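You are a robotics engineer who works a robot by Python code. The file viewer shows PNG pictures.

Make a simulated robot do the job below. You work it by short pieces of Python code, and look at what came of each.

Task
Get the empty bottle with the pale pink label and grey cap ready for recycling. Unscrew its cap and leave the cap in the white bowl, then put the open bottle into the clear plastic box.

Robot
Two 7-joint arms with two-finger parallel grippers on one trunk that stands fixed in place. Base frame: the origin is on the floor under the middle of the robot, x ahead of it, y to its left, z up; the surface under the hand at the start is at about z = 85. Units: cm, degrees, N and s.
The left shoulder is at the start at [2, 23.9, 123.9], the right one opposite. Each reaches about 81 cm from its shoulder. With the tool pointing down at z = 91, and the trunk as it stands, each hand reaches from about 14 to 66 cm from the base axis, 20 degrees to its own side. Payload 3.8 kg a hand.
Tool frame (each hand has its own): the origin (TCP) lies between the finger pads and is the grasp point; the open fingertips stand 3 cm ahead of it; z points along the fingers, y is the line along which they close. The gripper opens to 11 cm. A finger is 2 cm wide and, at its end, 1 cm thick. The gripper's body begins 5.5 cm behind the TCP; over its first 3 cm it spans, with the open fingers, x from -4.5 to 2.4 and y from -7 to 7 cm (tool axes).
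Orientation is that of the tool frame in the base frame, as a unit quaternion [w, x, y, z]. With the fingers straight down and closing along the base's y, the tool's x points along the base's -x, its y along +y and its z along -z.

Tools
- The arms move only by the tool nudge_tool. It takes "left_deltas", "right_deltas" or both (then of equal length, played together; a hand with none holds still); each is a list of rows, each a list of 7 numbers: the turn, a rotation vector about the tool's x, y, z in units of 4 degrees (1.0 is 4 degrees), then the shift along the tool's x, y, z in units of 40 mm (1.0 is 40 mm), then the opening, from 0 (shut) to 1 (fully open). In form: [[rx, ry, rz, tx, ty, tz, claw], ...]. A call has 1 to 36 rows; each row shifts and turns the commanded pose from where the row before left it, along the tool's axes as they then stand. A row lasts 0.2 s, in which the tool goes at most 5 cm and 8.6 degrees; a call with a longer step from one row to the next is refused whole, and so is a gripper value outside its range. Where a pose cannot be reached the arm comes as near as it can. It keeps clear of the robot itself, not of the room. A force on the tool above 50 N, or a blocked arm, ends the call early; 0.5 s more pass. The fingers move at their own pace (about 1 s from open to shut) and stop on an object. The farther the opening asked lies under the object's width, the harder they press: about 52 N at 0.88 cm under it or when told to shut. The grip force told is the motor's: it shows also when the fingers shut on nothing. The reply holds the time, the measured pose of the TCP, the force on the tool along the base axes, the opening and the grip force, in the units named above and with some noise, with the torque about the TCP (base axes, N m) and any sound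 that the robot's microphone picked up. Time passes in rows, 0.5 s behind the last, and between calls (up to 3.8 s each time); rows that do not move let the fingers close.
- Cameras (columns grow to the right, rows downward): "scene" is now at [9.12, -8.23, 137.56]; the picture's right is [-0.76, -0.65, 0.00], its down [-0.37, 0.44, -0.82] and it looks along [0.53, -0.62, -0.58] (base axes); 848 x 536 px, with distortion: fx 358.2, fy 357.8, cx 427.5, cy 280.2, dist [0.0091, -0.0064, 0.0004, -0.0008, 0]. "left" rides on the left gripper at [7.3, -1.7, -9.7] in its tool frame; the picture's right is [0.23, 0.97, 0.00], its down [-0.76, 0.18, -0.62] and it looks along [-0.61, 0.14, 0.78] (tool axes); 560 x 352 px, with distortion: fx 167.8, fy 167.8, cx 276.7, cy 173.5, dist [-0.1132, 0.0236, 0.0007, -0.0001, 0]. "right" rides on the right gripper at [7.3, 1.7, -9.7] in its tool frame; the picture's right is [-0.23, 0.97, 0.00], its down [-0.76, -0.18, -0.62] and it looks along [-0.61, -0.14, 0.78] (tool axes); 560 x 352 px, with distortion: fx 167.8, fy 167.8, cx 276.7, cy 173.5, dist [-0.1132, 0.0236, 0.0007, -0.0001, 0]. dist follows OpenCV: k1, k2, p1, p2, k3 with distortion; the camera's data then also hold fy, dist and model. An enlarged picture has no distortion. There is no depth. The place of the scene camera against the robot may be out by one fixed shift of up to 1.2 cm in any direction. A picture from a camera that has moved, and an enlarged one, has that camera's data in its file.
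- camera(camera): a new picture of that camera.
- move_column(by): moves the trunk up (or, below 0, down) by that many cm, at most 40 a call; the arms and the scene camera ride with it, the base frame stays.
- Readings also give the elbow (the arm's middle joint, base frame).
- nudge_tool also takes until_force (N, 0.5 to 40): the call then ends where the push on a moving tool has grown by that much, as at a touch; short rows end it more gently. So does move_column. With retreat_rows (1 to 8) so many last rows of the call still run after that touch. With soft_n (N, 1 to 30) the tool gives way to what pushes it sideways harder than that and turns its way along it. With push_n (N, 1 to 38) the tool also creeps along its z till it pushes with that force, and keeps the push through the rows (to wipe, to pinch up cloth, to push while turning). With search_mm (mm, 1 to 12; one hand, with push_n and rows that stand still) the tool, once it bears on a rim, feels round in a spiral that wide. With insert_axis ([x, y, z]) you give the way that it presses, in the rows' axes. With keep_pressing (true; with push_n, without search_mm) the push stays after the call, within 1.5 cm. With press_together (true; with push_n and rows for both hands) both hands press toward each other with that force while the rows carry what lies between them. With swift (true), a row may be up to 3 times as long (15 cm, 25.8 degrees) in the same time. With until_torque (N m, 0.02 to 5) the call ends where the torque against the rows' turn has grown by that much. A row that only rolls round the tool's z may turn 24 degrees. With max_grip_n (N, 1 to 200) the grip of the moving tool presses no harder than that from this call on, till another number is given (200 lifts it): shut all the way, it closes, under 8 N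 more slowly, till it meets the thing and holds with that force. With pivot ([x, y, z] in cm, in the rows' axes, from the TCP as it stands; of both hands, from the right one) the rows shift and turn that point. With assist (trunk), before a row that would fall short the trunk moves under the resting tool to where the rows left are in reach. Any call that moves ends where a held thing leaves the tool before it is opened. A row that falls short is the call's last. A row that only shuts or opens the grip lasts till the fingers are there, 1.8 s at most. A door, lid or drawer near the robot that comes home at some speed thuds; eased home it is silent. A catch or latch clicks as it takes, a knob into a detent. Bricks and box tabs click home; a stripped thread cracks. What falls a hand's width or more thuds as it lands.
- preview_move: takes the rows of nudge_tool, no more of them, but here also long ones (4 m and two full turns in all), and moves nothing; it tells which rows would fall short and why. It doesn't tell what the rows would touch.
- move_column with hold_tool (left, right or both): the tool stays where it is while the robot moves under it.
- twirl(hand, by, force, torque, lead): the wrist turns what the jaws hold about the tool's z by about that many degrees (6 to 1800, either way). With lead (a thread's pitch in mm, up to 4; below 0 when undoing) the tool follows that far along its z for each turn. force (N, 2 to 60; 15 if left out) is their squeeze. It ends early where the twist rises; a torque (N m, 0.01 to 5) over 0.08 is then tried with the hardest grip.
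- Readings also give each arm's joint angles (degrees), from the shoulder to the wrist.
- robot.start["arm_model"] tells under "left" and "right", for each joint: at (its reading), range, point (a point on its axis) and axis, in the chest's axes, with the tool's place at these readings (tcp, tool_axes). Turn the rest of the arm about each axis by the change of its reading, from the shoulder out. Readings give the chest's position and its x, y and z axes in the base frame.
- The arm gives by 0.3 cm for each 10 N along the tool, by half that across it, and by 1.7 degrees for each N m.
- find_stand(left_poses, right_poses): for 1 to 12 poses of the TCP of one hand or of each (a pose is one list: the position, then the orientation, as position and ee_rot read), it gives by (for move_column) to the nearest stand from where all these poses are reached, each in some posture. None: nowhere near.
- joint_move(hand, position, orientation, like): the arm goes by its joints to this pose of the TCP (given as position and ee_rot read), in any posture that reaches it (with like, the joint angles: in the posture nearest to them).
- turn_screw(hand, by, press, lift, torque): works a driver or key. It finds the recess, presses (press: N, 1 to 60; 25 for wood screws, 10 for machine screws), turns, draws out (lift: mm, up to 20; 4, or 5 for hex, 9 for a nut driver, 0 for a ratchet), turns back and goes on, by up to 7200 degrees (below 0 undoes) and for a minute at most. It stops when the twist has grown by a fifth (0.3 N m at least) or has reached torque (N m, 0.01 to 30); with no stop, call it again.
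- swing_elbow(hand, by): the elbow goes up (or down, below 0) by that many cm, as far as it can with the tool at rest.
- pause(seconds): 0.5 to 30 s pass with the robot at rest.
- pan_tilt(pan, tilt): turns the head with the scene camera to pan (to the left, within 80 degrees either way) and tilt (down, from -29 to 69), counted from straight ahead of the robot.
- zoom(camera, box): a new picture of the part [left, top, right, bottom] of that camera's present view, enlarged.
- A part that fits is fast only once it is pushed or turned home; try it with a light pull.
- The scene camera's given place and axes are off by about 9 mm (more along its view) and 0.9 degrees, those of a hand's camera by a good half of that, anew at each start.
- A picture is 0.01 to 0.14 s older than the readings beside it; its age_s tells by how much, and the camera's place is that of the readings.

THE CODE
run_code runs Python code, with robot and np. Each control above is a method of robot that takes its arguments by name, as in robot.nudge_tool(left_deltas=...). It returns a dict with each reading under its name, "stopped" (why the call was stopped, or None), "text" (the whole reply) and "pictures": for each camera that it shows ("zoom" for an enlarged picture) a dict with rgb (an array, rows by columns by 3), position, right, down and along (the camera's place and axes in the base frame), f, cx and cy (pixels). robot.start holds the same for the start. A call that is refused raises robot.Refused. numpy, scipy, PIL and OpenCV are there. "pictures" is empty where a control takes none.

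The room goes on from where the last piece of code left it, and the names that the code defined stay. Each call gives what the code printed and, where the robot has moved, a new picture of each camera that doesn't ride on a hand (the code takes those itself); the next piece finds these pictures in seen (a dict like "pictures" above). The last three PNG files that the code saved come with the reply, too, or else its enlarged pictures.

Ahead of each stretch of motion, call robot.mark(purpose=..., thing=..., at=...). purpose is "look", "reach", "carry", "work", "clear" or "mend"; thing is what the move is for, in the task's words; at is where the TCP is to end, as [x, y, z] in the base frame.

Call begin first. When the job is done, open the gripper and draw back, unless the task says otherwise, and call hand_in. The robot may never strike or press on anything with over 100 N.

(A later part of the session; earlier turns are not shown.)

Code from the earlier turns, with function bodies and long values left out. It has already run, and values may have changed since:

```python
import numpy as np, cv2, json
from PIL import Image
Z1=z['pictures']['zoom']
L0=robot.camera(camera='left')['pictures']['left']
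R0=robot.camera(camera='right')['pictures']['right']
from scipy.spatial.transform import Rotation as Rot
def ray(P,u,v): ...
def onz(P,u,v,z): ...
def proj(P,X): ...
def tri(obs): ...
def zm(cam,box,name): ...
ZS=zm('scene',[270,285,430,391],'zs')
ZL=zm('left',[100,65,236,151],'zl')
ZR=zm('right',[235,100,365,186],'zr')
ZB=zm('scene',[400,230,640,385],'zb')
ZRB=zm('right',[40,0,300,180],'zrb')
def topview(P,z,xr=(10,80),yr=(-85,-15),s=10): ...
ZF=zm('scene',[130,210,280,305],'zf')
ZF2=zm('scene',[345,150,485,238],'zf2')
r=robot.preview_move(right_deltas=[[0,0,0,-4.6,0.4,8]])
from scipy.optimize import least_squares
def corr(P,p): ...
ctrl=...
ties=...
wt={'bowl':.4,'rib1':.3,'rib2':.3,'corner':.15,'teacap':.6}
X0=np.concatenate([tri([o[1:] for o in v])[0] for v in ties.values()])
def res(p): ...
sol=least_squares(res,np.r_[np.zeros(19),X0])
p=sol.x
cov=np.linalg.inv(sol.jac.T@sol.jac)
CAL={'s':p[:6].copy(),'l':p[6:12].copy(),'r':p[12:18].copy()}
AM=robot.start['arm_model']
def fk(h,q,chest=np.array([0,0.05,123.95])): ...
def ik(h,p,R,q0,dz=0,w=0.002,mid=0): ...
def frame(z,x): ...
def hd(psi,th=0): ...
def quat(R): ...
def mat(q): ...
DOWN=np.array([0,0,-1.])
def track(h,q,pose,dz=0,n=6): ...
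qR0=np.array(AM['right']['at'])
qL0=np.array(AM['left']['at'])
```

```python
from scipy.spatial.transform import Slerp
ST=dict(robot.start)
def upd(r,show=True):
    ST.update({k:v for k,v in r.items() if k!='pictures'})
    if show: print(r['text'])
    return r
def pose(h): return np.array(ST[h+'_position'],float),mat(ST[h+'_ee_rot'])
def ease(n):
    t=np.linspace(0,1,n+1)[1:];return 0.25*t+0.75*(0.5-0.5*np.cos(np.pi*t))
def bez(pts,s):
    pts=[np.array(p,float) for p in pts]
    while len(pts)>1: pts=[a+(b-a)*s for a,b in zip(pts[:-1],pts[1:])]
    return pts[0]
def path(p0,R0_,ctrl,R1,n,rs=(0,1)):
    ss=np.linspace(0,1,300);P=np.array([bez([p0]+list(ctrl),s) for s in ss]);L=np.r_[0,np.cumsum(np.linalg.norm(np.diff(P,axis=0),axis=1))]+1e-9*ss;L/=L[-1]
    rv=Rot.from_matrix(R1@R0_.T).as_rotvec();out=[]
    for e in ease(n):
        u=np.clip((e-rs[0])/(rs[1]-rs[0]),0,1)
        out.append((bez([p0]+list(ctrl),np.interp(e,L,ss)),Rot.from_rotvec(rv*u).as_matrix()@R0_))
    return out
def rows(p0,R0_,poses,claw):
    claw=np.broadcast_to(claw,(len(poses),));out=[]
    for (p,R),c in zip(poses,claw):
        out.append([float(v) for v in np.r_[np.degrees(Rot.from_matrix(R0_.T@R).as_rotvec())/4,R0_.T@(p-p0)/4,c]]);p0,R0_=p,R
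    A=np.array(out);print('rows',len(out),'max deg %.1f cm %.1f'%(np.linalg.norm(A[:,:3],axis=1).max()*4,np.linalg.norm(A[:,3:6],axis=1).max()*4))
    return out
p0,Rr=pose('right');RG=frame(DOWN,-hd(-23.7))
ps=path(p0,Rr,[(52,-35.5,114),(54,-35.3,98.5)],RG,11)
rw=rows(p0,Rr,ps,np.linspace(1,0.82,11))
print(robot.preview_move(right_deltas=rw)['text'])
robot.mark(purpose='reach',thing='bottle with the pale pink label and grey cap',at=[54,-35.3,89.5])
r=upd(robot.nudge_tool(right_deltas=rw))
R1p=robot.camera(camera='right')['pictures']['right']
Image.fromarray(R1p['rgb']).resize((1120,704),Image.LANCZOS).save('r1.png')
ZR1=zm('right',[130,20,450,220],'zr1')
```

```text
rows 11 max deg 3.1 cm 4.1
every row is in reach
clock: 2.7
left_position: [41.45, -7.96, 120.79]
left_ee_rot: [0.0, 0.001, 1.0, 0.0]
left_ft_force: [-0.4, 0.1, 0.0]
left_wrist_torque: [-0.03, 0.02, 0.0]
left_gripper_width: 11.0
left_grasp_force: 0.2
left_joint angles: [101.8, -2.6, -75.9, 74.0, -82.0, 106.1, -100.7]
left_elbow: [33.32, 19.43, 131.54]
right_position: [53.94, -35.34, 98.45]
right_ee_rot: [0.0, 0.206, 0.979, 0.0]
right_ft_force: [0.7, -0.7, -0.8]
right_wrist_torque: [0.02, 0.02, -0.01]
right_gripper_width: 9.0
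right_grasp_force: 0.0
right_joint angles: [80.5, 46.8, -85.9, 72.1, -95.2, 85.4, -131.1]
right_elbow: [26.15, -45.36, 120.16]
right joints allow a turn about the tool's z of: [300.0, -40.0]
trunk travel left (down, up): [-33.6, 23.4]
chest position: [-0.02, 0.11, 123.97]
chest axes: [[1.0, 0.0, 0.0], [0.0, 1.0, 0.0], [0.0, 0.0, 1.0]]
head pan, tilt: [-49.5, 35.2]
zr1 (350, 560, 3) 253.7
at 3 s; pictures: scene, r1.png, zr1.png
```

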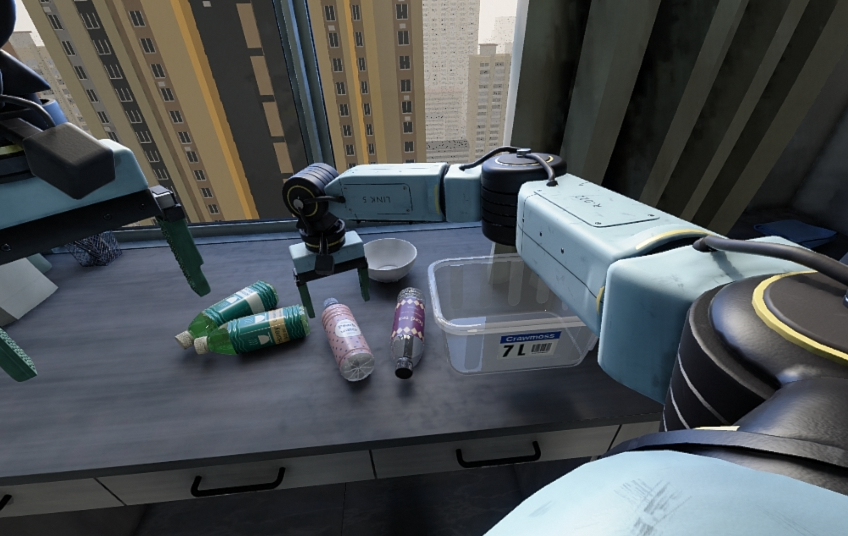

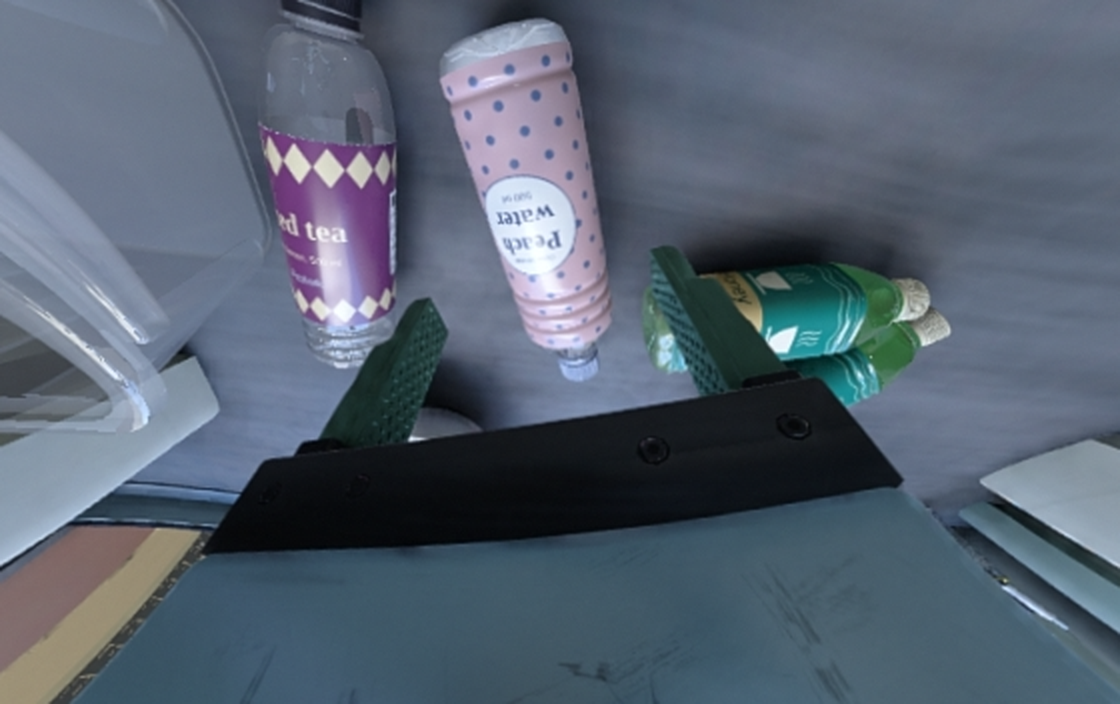

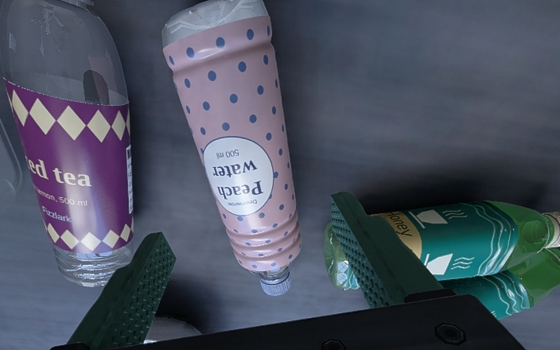

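```python
E=[(corr(ZR1,CAL['r']),[(177,90),(200,155),(224,222),(276,60),(287,140),(297,210)]),
(corr(ZR,CAL['r']),[(243,105),(228,160),(215,210),(332,120),(312,175),(293,230)]),
(corr(ZS,CAL['s']),[(300,245),(335,330),(362,395),(450,180),(485,250),(520,318)]),
(corr(ZL,CAL['l']),[(248,100),(233,160),(220,215),(362,143),(340,200),(323,245)])]
def f(p):
    c=np.array([54,p[0],p[1]]);a=hd(p[2]);o=[]
    for P,uv in E:
        for u,v in uv:
            O,d=ray(P,u,v);n=np.cross(d,a);n/=np.linalg.norm(n);o.append((abs((c-O)@n)-p[3])/np.linalg.norm(c-O)*30)
    return o
s=least_squares(f,[-35.3,88,-23.7,3]);print(s.x,np.array(s.fun))
c=np.array([54,s.x[0],s.x[1]]);a=hd(s.x[2]);rad=s.x[3]
cr=lambda P:corr(P,CAL['r']);cs=lambda P:corr(P,CAL['s']);cl=lambda P:corr(P,CAL['l'])
print('cap',tri([(cs(ZS),326,92),(cl(ZL),251,311),(cr(ZR),230,302),(cr(ZR1),276,284)]))
print('500',tri([(cs(ZS),428,245),(cl(ZL),270,171),(cr(ZR),270,171),(cr(ZR1),227,154)]))
def circ(c,a,r,n=40):
    M=frame(a,[0.3,0.2,1] if abs(a[2])<.9 else [1,0,0]);t=np.linspace(0,2*np.pi,n)
    return c+r*(np.outer(np.cos(t),M[:,0])+np.outer(np.sin(t),M[:,1]))
def draw(P,curves,name,k=2):
    im=cv2.resize(P['rgb'],None,fx=k,fy=k,interpolation=cv2.INTER_CUBIC)
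    for C in curves:
        uv=(proj(P,C)+.5)*k-.5;cv2.polylines(im,[(uv*16).astype(np.int32)],False,(255,255,0),1,cv2.LINE_AA,4)
    Image.fromarray(im).save(name+'.png')
cv=[circ(c+a*t,a,r) for t,r in [(-9.7,2.4),(-9,rad),(-7.5,rad),(0,rad),(6,rad),(9.6,1.5),(11,1.5)]]
ZR1b=zm('right',[190,0,370,200],'zr1b')
draw(cr(ZR1b),cv,'o1');draw(cr(ZR),cv,'o2');draw(cs(ZS),cv,'o3',1)
```

```text
[-35.14  88.16 -23.57   3.13] [-0.01 -0.03 -0.1   0.11  0.08  0.07  0.03  0.08  0.1  -0.07 -0.11 -0.11  0.02 -0.02 -0.06 -0.04 -0.03 -0.    0.05  0.09  0.1  -0.05 -0.12 -0.16]
cap (array([ 63.85, -39.53,  88.17]), [0.16, 0.13, 0.12, 0.27])
500 (array([ 51.02, -34.63,  90.39]), [0.21, 0.29, 0.16, 0.24])
zr1b (350, 560, 3) 258.5
at 3 s; pictures: o1.png, o2.png, o3.png
```

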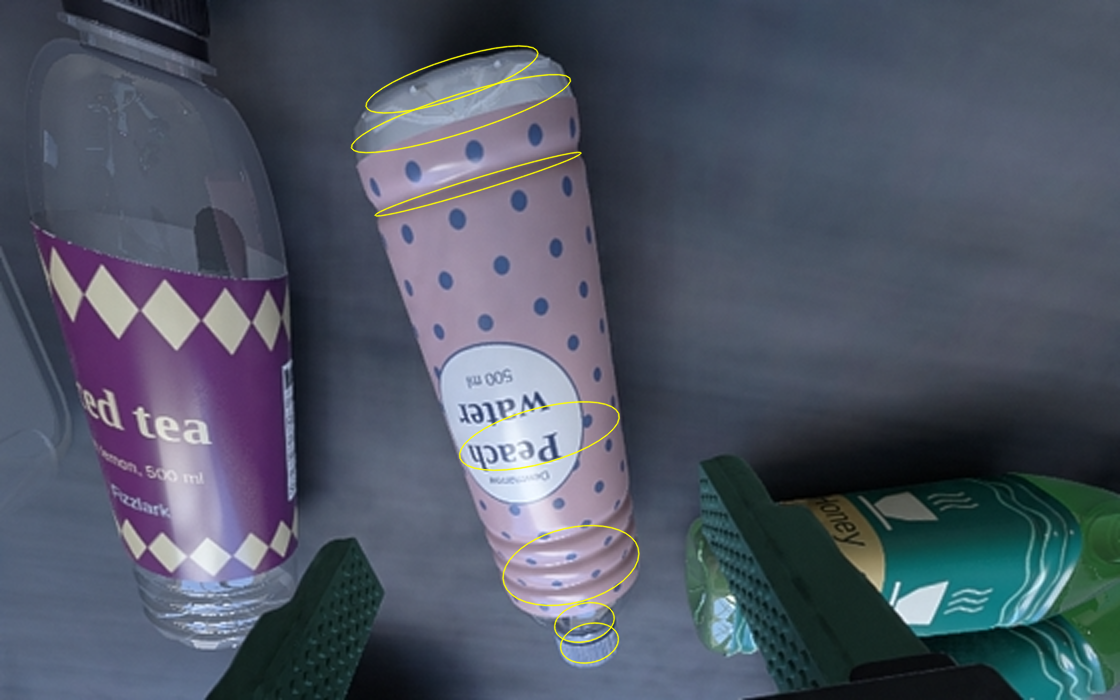

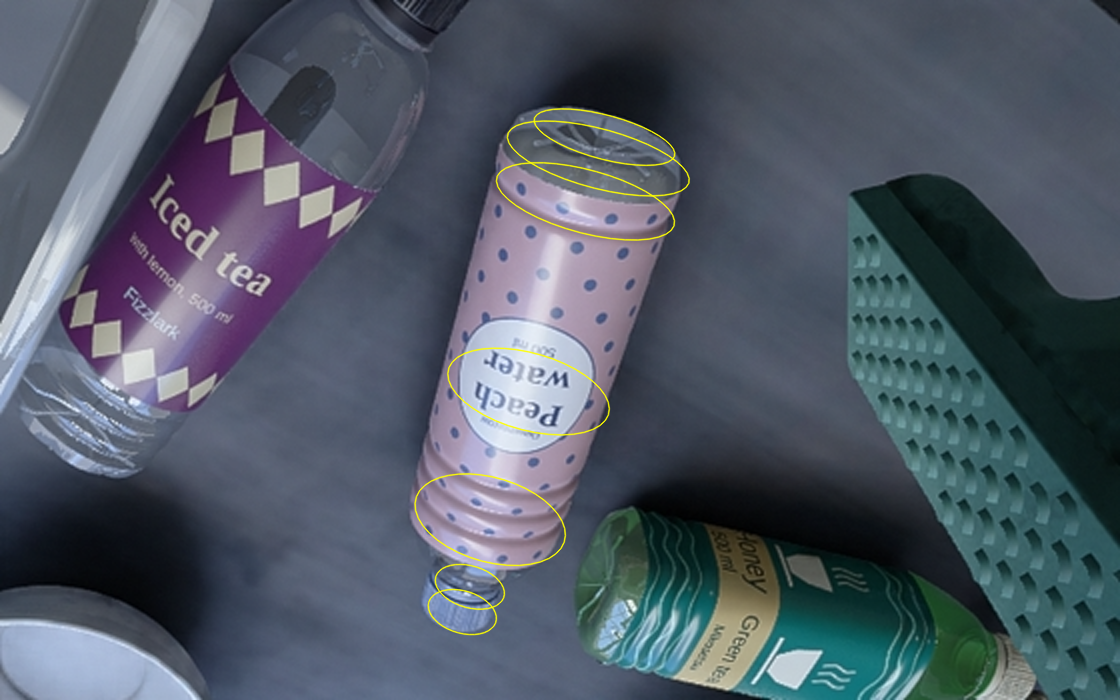

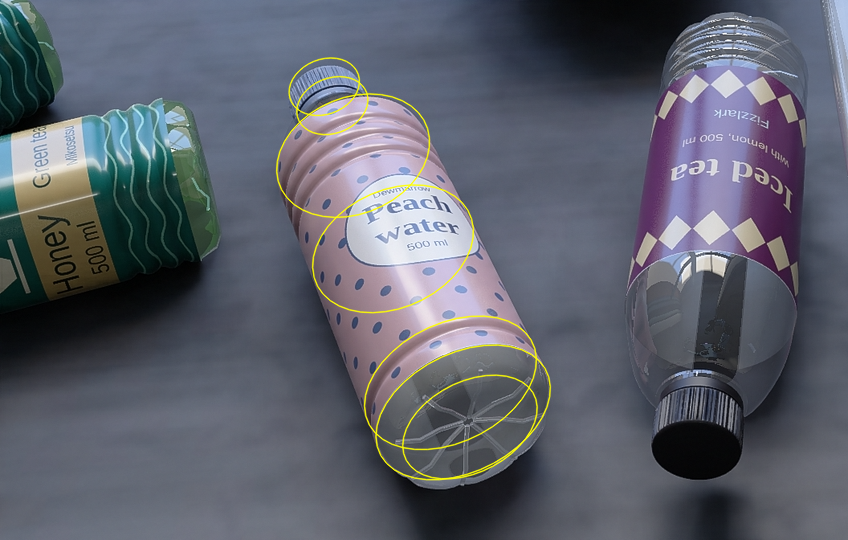

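```python
p0,Rr=pose('right');RG=frame(DOWN,-hd(-23.6))
ps=path(p0,Rr,[(54,-35.15,89.2)],RG,6)
ps=ps+[ps[-1]]
rw=rows(p0,Rr,ps,[.82]*6+[0])
r=upd(robot.nudge_tool(right_deltas=rw,max_grip_n=15))
R2p=robot.camera(camera='right')['pictures']['right']
Image.fromarray(R2p['rgb']).resize((1120,704),Image.LANCZOS).save('r2.png')
ZS2=zm('scene',[250,250,450,390],'zs2')
```

```text
rows 7 max deg 0.0 cm 2.1
clock: 7.0
left_position: [41.45, -7.96, 120.79]
left_ee_rot: [0.0, 0.001, 1.0, 0.0]
left_ft_force: [0.2, 0.2, 0.5]
left_wrist_torque: [0.01, 0.02, -0.01]
left_gripper_width: 11.0
left_grasp_force: 0.1
left_joint angles: [101.8, -2.6, -75.9, 74.0, -82.0, 106.1, -100.7]
left_elbow: [33.32, 19.43, 131.54]
right_position: [53.9, -35.17, 89.21]
right_ee_rot: [0.0, 0.205, 0.979, 0.0]
right_ft_force: [-0.5, 0.5, -0.4]
right_wrist_torque: [0.02, 0.0, 0.0]
right_gripper_width: 5.79
right_grasp_force: 12.6
right_joint angles: [71.9, 42.9, -87.5, 65.0, -97.9, 75.5, -133.6]
right_elbow: [26.27, -43.8, 116.38]
right joints allow a turn about the tool's z of: [310.0, -30.0]
trunk travel left (down, up): [-33.6, 23.4]
chest position: [-0.02, 0.11, 123.97]
chest axes: [[1.0, 0.0, 0.0], [0.0, 1.0, 0.0], [0.0, 0.0, 1.0]]
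head pan, tilt: [-49.5, 35.2]
zs2 (540, 848, 3) 1380.2
at 7 s; pictures: scene, r2.png, zs2.png
```

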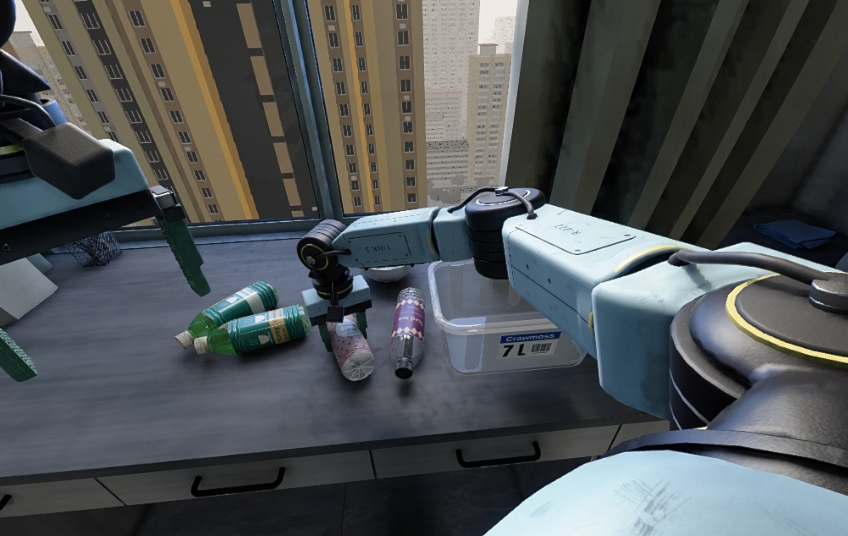

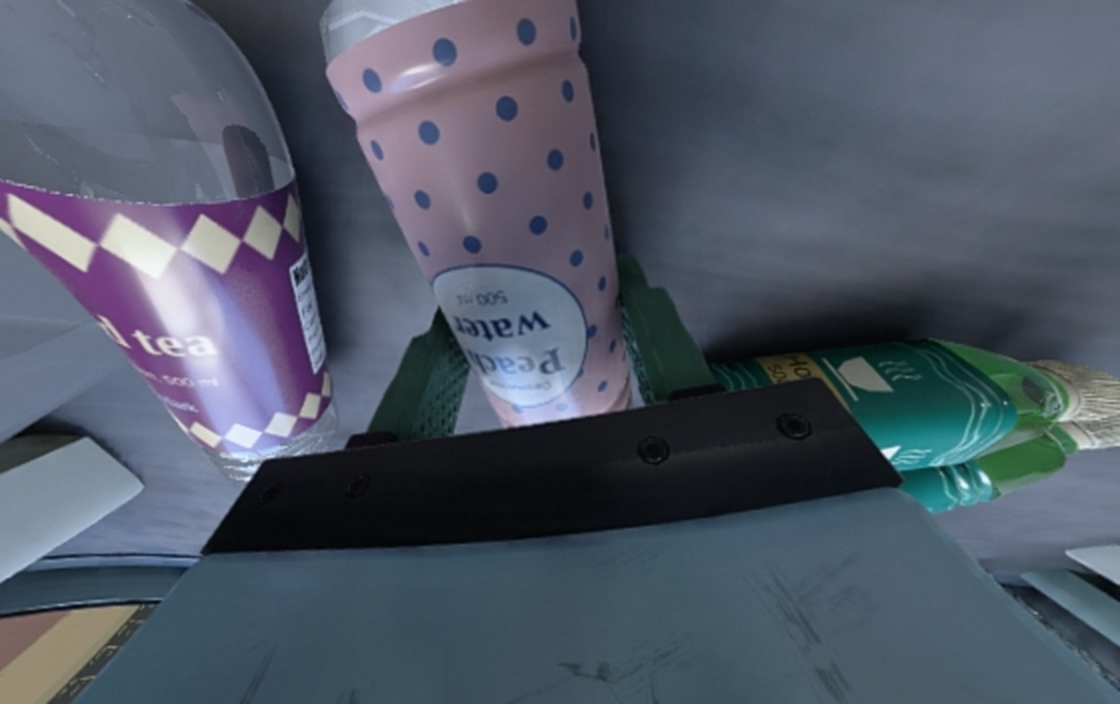

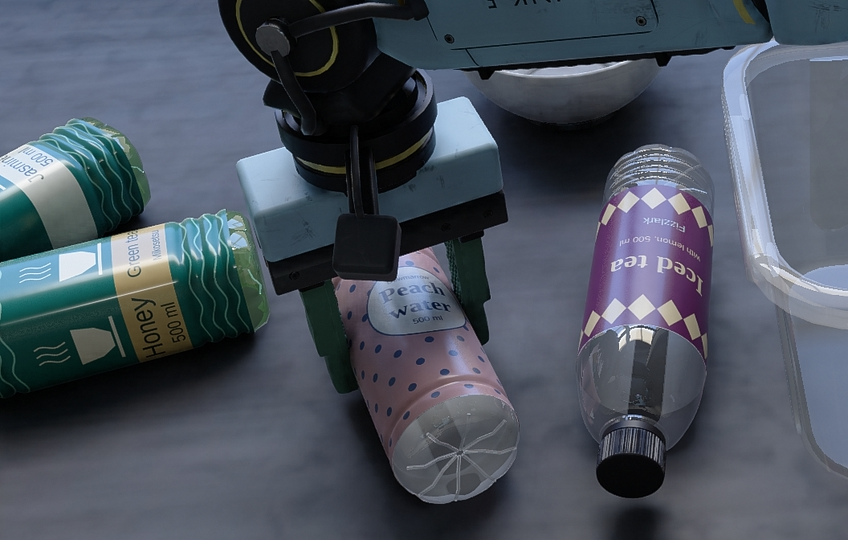

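```python
A=hd(-90);C=np.array([42,-10.5,111.])
RH=frame(DOWN,-A);RL=frame(A,[-1,0,0])
pr,Rr=pose('right');pl,Rl=pose('left')
n=22
psr=path(pr,Rr,[pr+[0,0,17],(44,-26,112.1),C+[0,0,1.1]],RH,n,rs=(0.17,0.95))
psl=path(pl,Rl,[(41.8,3,120),C-A*15],RL,18);psl+= [psl[-1]]*(n-18)
def handpts(p,R,w=11):
    g=lambda xs,ys,zs:np.array(np.meshgrid(xs,ys,zs)).reshape(3,-1).T
    L=np.linspace
    P=np.vstack([g(L(-4.5,2.4,5),L(-7,7,10),L(-12,-5.5,5)),g([-1,1],[-w/2-1.7,-w/2,w/2,w/2+1.7],L(-5.5,3,8)),g(L(5,9.8,4),L(-3.5,3.5,5),L(-13,-8,4)),g(L(-4,4,4),L(-4,4,4),L(-23,-12,6))])
    return P@R.T+p
from scipy.spatial.distance import cdist
print([ (round(cdist(handpts(*x,6),handpts(*y,9)).min(),1), round(cdist([x[0]+x[1]@[t,0,1.1] for t in np.linspace(-11,7,10)],handpts(*y,9)).min()-3,1)) for x,y in zip(psr,psl)])
rr=rows(pr,Rr,psr,0);rl=rows(pl,Rl,psl,np.r_[np.linspace(1,.78,18),[.78]*4])
print(robot.preview_move(left_deltas=rl+[[0,0,0,0,0,8.5/8,.78]]*2,right_deltas=rr+[[0]*7]*2)['text'])
```

```text
[(np.float64(19.2), np.float64(31.9)), (np.float64(19.4), np.float64(31.6)), (np.float64(19.6), np.float64(31.1)), (np.float64(19.9), np.float64(30.5)), (np.float64(20.0), np.float64(29.9)), (np.float64(19.5), np.float64(29.0)), (np.float64(18.8), np.float64(27.8)), (np.float64(18.0), np.float64(26.4)), (np.float64(17.2), np.float64(24.9)), (np.float64(16.3), np.float64(23.1)), (np.float64(15.4), np.float64(21.2)), (np.float64(14.4), np.float64(19.1)), (np.float64(13.2), np.float64(16.9)), (np.float64(11.9), np.float64(14.8)), (np.float64(10.5), np.float64(12.7)), (np.float64(9.3), np.float64(10.6)), (np.float64(8.1), np.float64(8.8)), (np.float64(6.9), np.float64(7.2)), (np.float64(5.7), np.float64(6.0)), (np.float64(4.7), np.float64(5.0)), (np.float64(4.1), np.float64(4.3)), (np.float64(3.7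), np.float64(3.8))]
rows 22 max deg 5.5 cm 2.7
rows 22 max deg 7.1 cm 1.4
every row is in reach
at 7 s; pictures: scene
```

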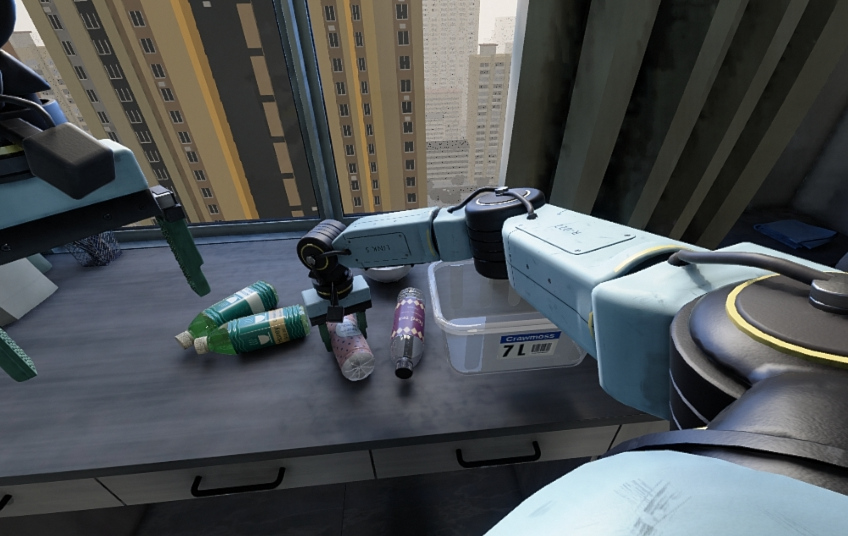

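```python
robot.mark(purpose='carry',thing='bottle with the pale pink label and grey cap',at=list(C+[0,0,1.1]))
r=upd(robot.nudge_tool(left_deltas=rl,right_deltas=rr))
R3p=robot.camera(camera='right')['pictures']['right'];L3p=robot.camera(camera='left')['pictures']['left']
Image.fromarray(R3p['rgb']).resize((1120,704),Image.LANCZOS).save('r3.png')
ZL3=zm('left',[170,70,390,210],'zl3')
ZS3=zm('scene',[0,250,340,536],'zs3')
```

```text
clock: 11.8
left_position: [42.04, 4.61, 110.95]
left_ee_rot: [0.001, -0.002, 0.707, -0.707]
left_ft_force: [-0.3, 0.4, 0.3]
left_wrist_torque: [0.0, -0.03, -0.02]
left_gripper_width: 8.69
left_grasp_force: 0.0
left_joint angles: [35.8, 37.2, -39.8, 106.2, -54.5, 48.6, -155.5]
left_elbow: [19.63, 41.76, 103.76]
right_position: [42.12, -10.5, 112.15]
right_ee_rot: [-0.002, 0.706, 0.709, -0.001]
right_ft_force: [0.3, 0.0, -0.2]
right_wrist_torque: [0.0, -0.03, -0.04]
right_gripper_width: 5.79
right_grasp_force: 11.6
right_joint angles: [92.7, 30.7, -80.6, 103.9, -84.9, 99.8, -16.4]
right_elbow: [31.17, -37.81, 126.04]
left joints allow a turn about the tool's z of: [20.0, -360.0]
right joints allow a turn about the tool's z of: [190.0, -150.0]
trunk travel left (down, up): [-33.6, 23.4]
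chest position: [-0.02, 0.1, 123.96]
chest axes: [[1.0, 0.0, 0.0], [0.0, 1.0, 0.0001], [0.0, -0.0001, 1.0]]
head pan, tilt: [-49.5, 35.2]
zl3 (350, 560, 3) 384.6
zs3 (540, 848, 3) 673.1
at 12 s; pictures: scene, r3.png, zl3.png, zs3.png
```

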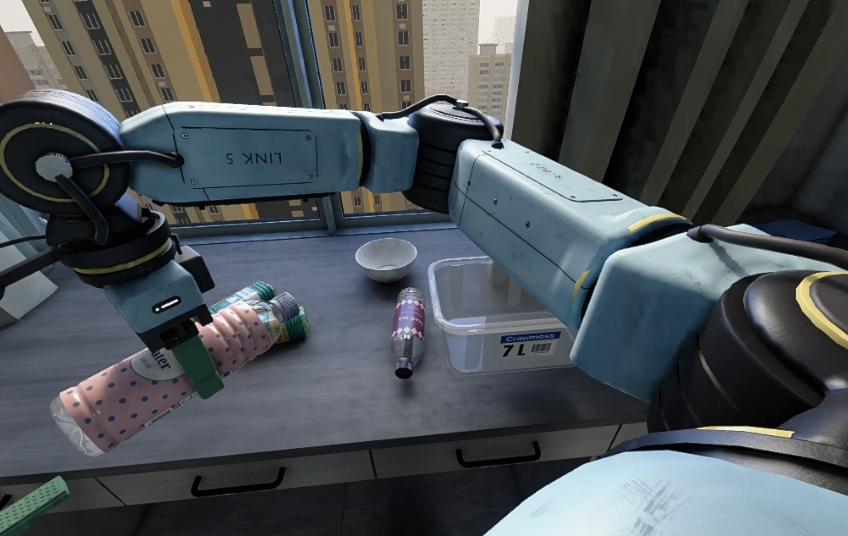

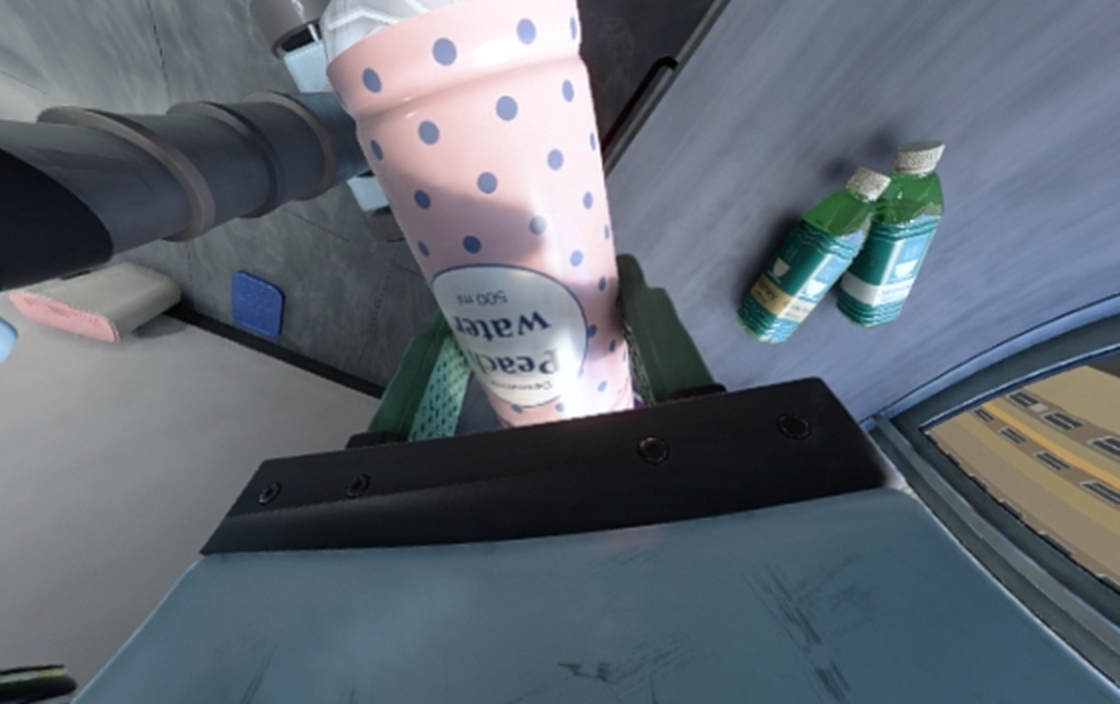

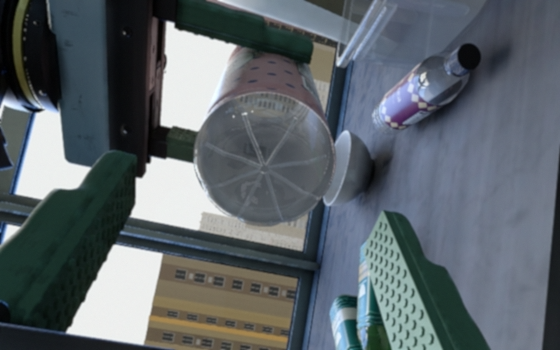

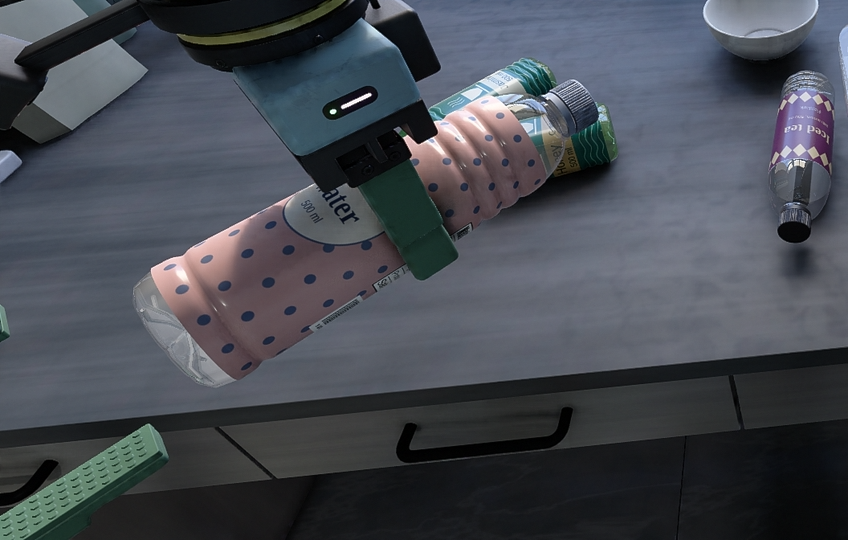

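```python
pr,Rr=pose('right');pl,Rl=pose('left')
def fing(p,R,w):
    return [np.array([[x,s*w/2,z] for x,z in [(-1,-5),(-1,3),(1,3),(1,-5)]])@R.T+p for s in (-1,1)]
c=pr+Rr@[0,0,1.1];a=-Rr[:,0]
cv=[circ(c+a*t,a,r) for t,r in [(-9.6,2.4),(-8.8,3.03),(6,3.03),(9.9,1.5),(11.4,1.5)]]+fing(pr,Rr,5.8)+fing(pl,Rl,8.69)
draw(cl(ZL3),cv,'o1');draw(cs(ZS3),cv,'o2',1.5)
ZS3b=zm('scene',[180,270,330,410],'zs3b');draw(cs(ZS3b),cv,'o3',1.5)
print(tri([(cl(ZL3),264,169),(cs(ZS3),178,335)]))
```

```text
zs3b (540, 848, 3) 1381.9
(array([ 41.97,  -1.25, 110.88]), [0.06, 0.06])
at 12 s; pictures: o2.png, zs3b.png, o3.png
```

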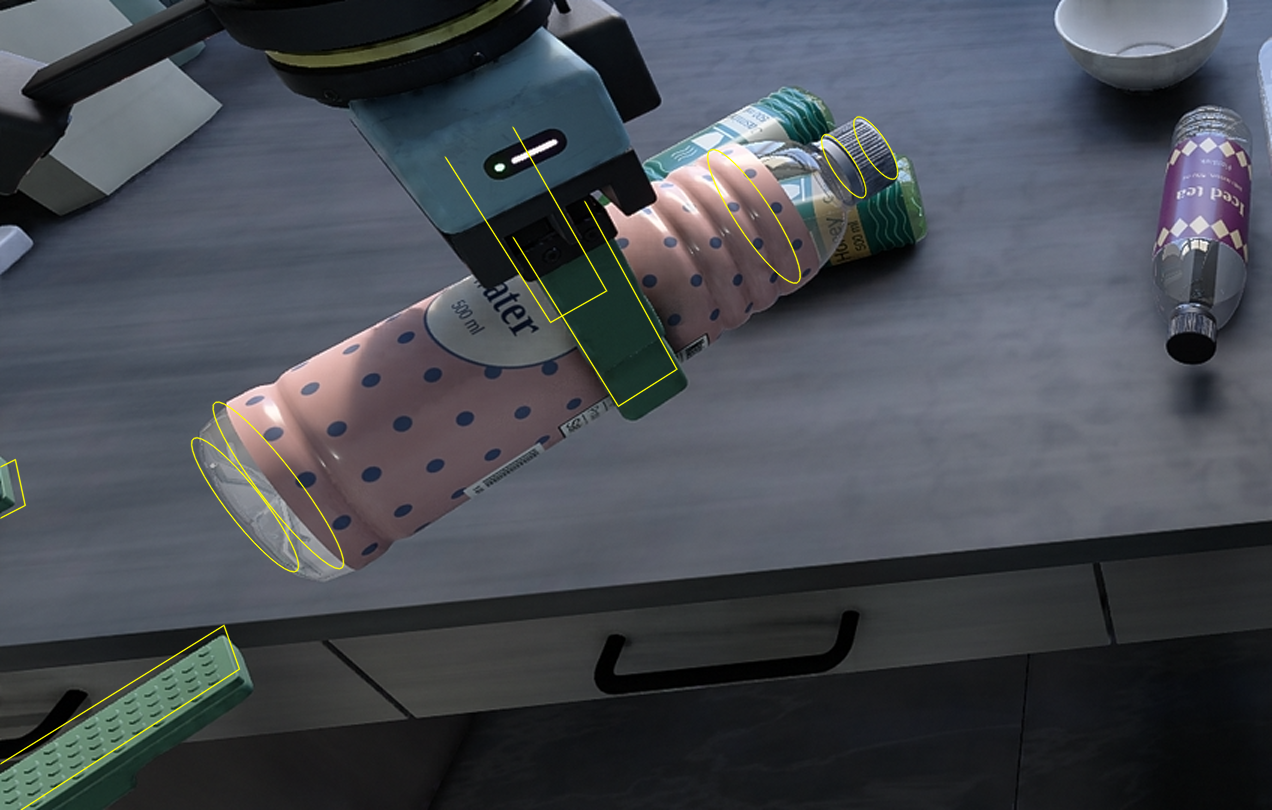

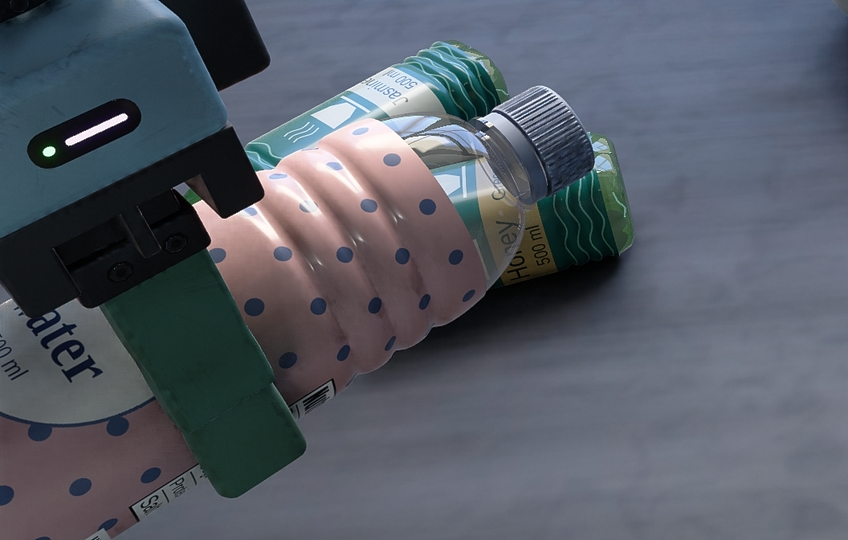

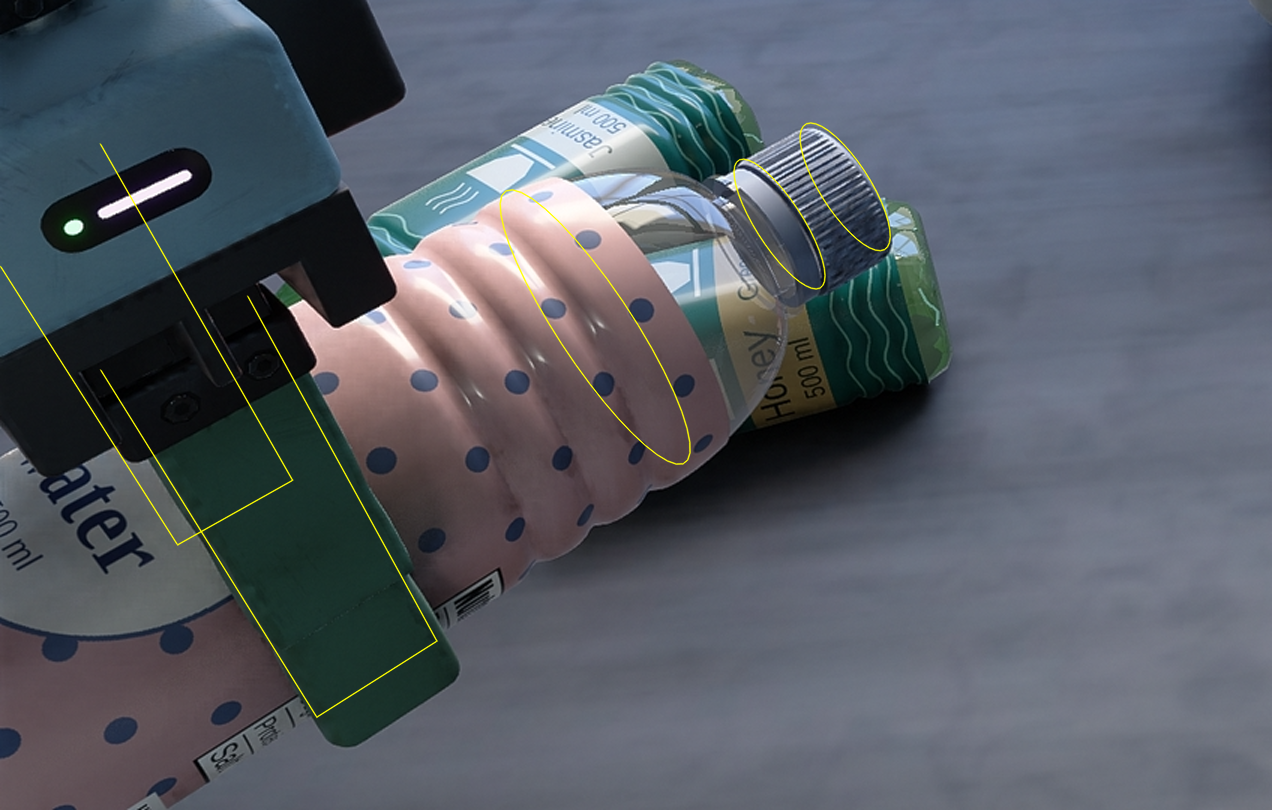

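```python
pl,Rl=pose('left');tgt=np.array([42.1,-4.1,110.95])
ps=path(pl,Rl,[tgt],RL,6);ps+=[ps[-1]]
robot.mark(purpose='reach',thing='bottle with the pale pink label and grey cap',at=list(tgt))
r=upd(robot.nudge_tool(left_deltas=rows(pl,Rl,ps,[.78]*6+[0]),max_grip_n=38))
L4p=robot.camera(camera='left')['pictures']['left'];R4p=robot.camera(camera='right')['pictures']['right']
Image.fromarray(np.vstack([L4p['rgb'],R4p['rgb']])).resize((840,1056),Image.LANCZOS).save('l4.png')
ZS4=zm('scene',[0,250,340,536],'zs4')
```

```text
rows 7 max deg 0.1 cm 2.0
clock: 15.1
left_position: [42.13, -4.17, 110.96]
left_ee_rot: [-0.002, 0.003, 0.708, -0.706]
left_ft_force: [-1.4, 2.3, -0.2]
left_wrist_torque: [0.11, 0.04, -0.02]
left_gripper_width: 5.6
left_grasp_force: 32.4
left_joint angles: [42.0, 27.3, -49.5, 103.3, -63.0, 40.7, -150.3]
left_elbow: [23.4, 36.67, 103.41]
right_position: [42.15, -10.54, 112.19]
right_ee_rot: [-0.001, 0.705, 0.709, 0.0]
right_ft_force: [1.0, -2.0, 2.3]
right_wrist_torque: [0.04, -0.05, -0.05]
right_gripper_width: 5.9
right_grasp_force: 18.7
right_joint angles: [92.7, 30.8, -80.6, 104.0, -85.1, 99.7, -16.4]
right_elbow: [31.12, -37.97, 125.92]
left joints allow a turn about the tool's z of: [30.0, -360.0]
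trunk travel left (down, up): [-33.6, 23.4]
chest position: [-0.02, 0.11, 123.98]
chest axes: [[1.0, 0.0, 0.0], [0.0, 1.0, 0.0], [0.0, 0.0, 1.0]]
head pan, tilt: [-49.5, 35.2]
zs4 (540, 848, 3) 673.1
at 15 s; pictures: scene, l4.png, zs4.png
```

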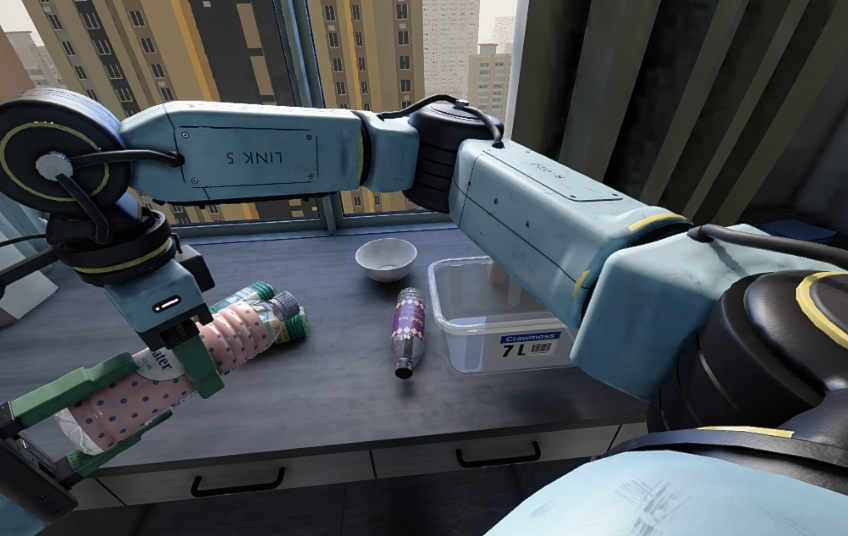

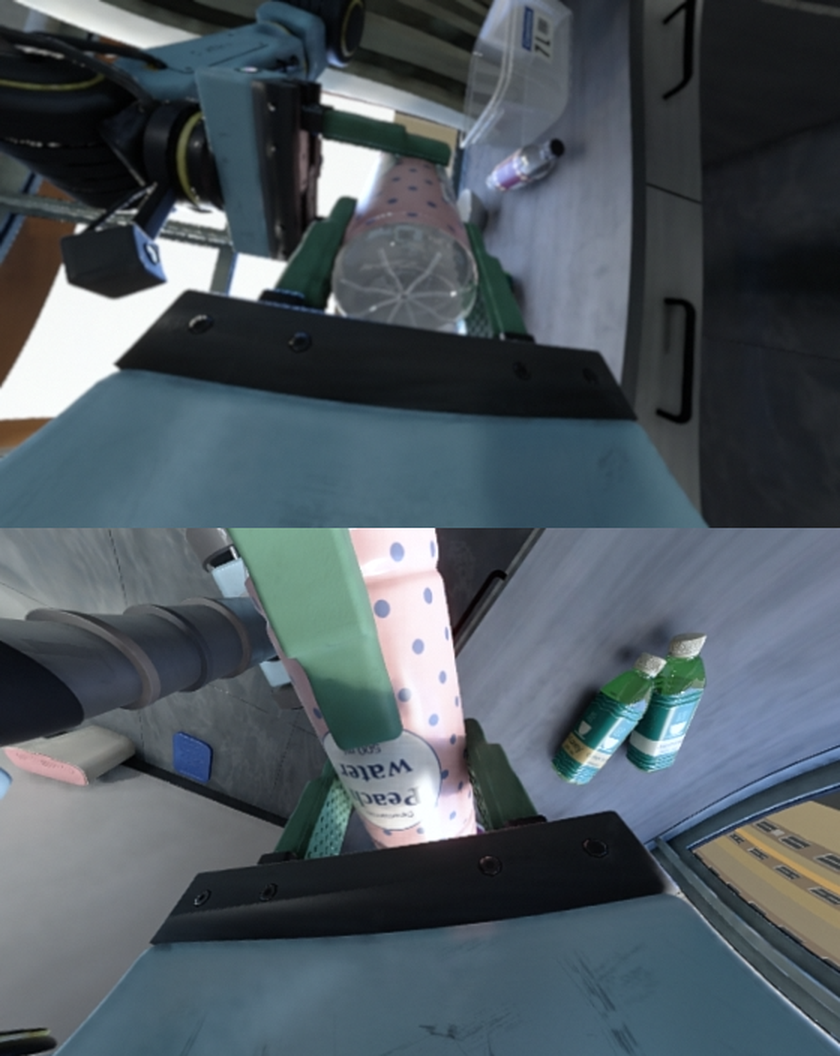

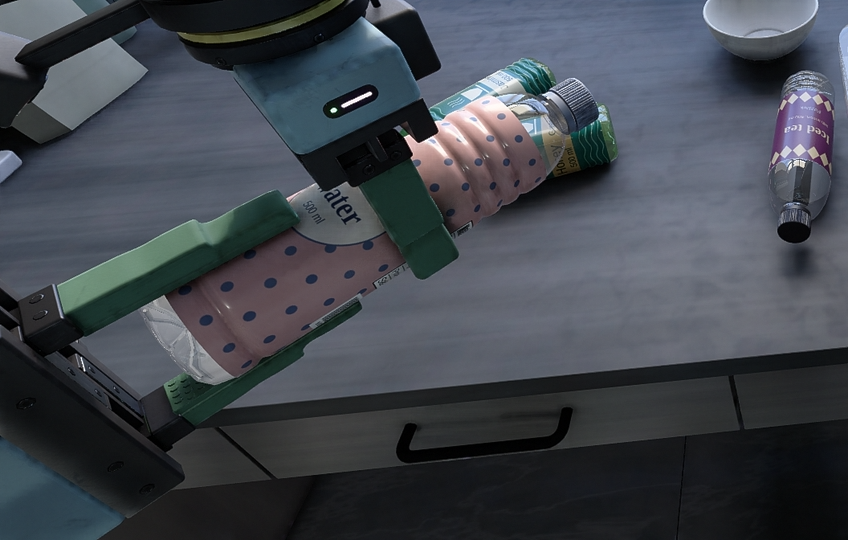

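```python
pr,Rr=pose('right');BC=np.array([42.13,-10.55,111.0])
def bdist(P,c=BC,a=A,top=11.4):
    t=(P-c)@a;rho=np.linalg.norm(P-c-np.outer(t,a),axis=1)
    T=np.linspace(-9.6,top,80);Rp=np.interp(T,[-9.6,6.3,8,9.2,11.4],[3.05,3.05,2.7,1.65,1.5])
    return np.sqrt((t[:,None]-T)**2+np.maximum(rho[:,None]-Rp,0)**2).min()
sm=lambda u:(lambda v:0.4*v+0.6*v*v*(3-2*v))(np.clip(u,0,1))
n=24;ps=[];cl_=[]
tgt=np.array([42.13,-24.0,111.0])
for i in range(1,n+1):
    u=i/n
    p=bez([pr,(42.13,-20,114.5),(42.13,-26.5,113),tgt],sm(u))
    R=Rot.from_rotvec(np.radians([90*sm(u/0.82),0,0])).as_matrix()@RH@Rot.from_rotvec(np.radians([0,0,90*sm((u-0.3)/0.7)])).as_matrix()
    ps.append((p,R));cl_.append(0.8-(0.8-0.42)*sm((u-.65)/.35))
print([round(float(bdist(handpts(p,R,11*c))),1) for (p,R),c in zip(ps,cl_)])
print([round(float(cdist(handpts(p,R,11*c),handpts(*pose('left'),5.6)).min()),1) for (p,R),c in zip(ps,cl_)])
rr=rows(pr,Rr,[(pr,Rr)]+ps,[.8]+cl_);RC=ps[-1][1];print(RC)
q=np.array(ST['right_joint angles'])
for p,R in ps[1::2]:
    q,e,pts=ik('right',p,R,q,mid=0.01);print(q.round(),pts[3],pts[5])
print(robot.preview_move(right_deltas=rr)['text'])
```

```text
[1.4, 1.3, 1.3, 1.3, 1.3, 1.3, 1.3, 1.3, 1.3, 1.4, 1.5, 1.8, 2.1, 2.2, 2.2, 2.1, 1.9, 1.7, 1.4, 1.3, 1.2, 1.1, 1.0, 1.0]
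[3.0, 3.9, 4.9, 6.2, 6.9, 7.7, 8.5, 9.0, 9.5, 10.0, 10.5, 11.0, 11.6, 12.2, 12.7, 13.2, 13.7, 14.0, 14.3, 14.4, 14.3, 14.1, 13.9, 13.8]
rows 25 max deg 8.6 cm 1.1
[[ 1.  0.  0.]
 [ 0. -0.  1.]
 [ 0. -1. -0.]]
[ 91.  35. -78. 106. -84.  97. -19.] [ 29.95 -40.12 125.18] [ 42.15 -13.53 131.4 ]
[ 89.  42. -75. 108. -81.  92. -23.] [ 27.95 -43.19 124.09] [ 42.14 -17.88 131.33]
[ 85.  49. -71. 109. -77.  85. -29.] [ 25.18 -46.4  122.7 ] [ 42.14 -23.08 130.62]
[ 79.  56. -67. 109. -70.  78. -36.] [ 21.96 -49.19 121.3 ] [ 42.14 -28.52 129.04]
[ 73.  63. -64. 108. -60.  71. -39.] [ 18.84 -51.23 120.17] [ 42.13 -33.6  126.56]
[ 67.  67. -62. 105. -48.  66. -41.] [ 16.38 -52.46 119.26] [ 42.13 -37.81 123.36]
[ 61.  69. -61. 102. -35.  64. -41.] [ 14.85 -53.03 118.4 ] [ 42.13 -40.85 119.82]
[ 56.  70. -61.  99. -24.  64. -38.] [ 14.14 -53.15 117.52] [ 42.13 -42.66 116.38]
[ 53.  69. -61.  96. -15.  65. -32.] [ 13.99 -53.02 116.7 ] [ 42.13 -43.43 113.47]
[ 52.  68. -63.  95. -11.  66. -24.] [ 14.09 -52.86 116.22] [ 42.13 -43.51 111.64]
[ 53.  68. -65.  95. -10.  66. -16.] [ 14.24 -52.82 116.33] [ 42.13 -43.28 111.27]
[ 54.  68. -66.  95.  -9.  65. -10.] [ 14.38 -52.77 116.37] [ 42.13 -43.   111.  ]
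every row is in reach
at 15 s; pictures: scene
```

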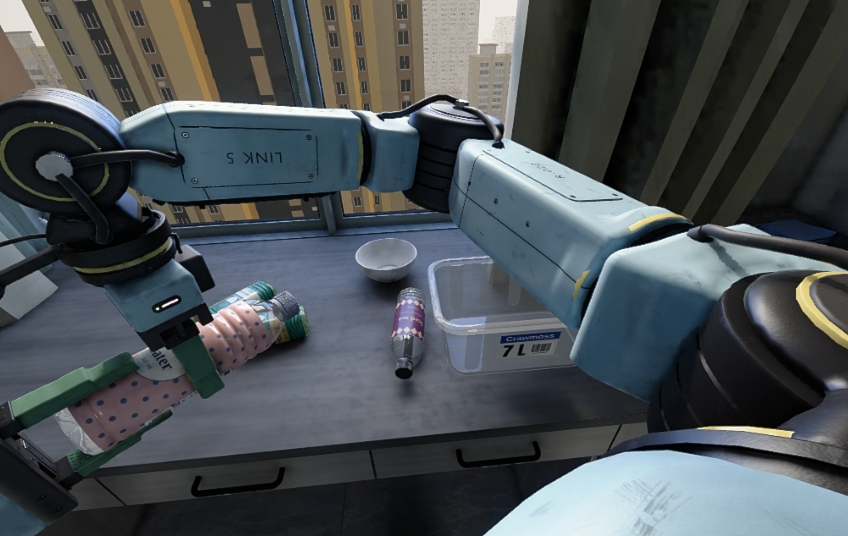

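```python
robot.mark(purpose='clear',thing='bottle with the pale pink label and grey cap',at=list(pr))
r=upd(robot.nudge_tool(right_deltas=[[0,0,0,0,0,0,.8]]),False)
print(ST['right_gripper_width'],ST['left_gripper_width'],r['stopped'])
assert ST['right_gripper_width']>8 and ST['left_gripper_width']>5.3
pr,Rr=pose('right')
n=25;ps=[];cl_=[]
for i in range(1,n+1):
    u=i/n
    p=bez([pr,(42.13,-20,114.5),(42.13,-26.5,113),tgt],sm(u))
    R=Rot.from_rotvec(np.radians([90*sm(u/0.82),0,0])).as_matrix()@RH@Rot.from_rotvec(np.radians([0,0,90*sm((u-0.3)/0.7)])).as_matrix()
    ps.append((p,R));cl_.append(0.8-(0.8-0.42)*sm((u-.65)/.35))
robot.mark(purpose='reach',thing='cap',at=list(tgt))
r=upd(robot.nudge_tool(right_deltas=rows(pr,Rr,ps,cl_)))
ZR5=zm('right',[200,70,360,190],'zr5')
ZS5=zm('scene',[225,250,365,350],'zs5')
ZL5=zm('left',[170,40,390,230],'zl5')
```

```text
8.85 5.6 None
rows 25 max deg 8.2 cm 1.1
clock: 21.1
left_position: [42.05, -4.15, 111.09]
left_ee_rot: [0.0, -0.004, -0.707, 0.707]
left_ft_force: [0.0, 0.6, -1.2]
left_wrist_torque: [0.01, -0.02, -0.01]
left_gripper_width: 5.6
left_grasp_force: 32.2
left_joint angles: [41.9, 27.3, -49.4, 103.4, -63.0, 40.5, -150.4]
left_elbow: [23.19, 36.76, 102.97]
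right_position: [42.1, -23.88, 111.06]
right_ee_rot: [-0.705, 0.709, -0.002, 0.001]
right_ft_force: [0.8, 0.6, -0.8]
right_wrist_torque: [-0.01, -0.02, 0.02]
right_gripper_width: 5.52
right_grasp_force: 0.0
right_joint angles: [53.8, 68.4, -65.9, 95.5, -9.9, 64.7, -9.5]
right_elbow: [14.23, -52.64, 116.59]
right joints allow a turn about the tool's z of: [200.0, -200.0]
trunk travel left (down, up): [-33.6, 23.4]
chest position: [-0.02, 0.11, 123.96]
chest axes: [[1.0, 0.0, 0.0], [0.0, 1.0, 0.0], [0.0, 0.0, 1.0]]
head pan, tilt: [-49.5, 35.2]
zr5 (350, 560, 3) 457.2
zs5 (540, 848, 3) 1931.7
zl5 (350, 560, 3) 278.5
at 21 s; pictures: scene, zr5.png, zs5.png, zl5.png
```

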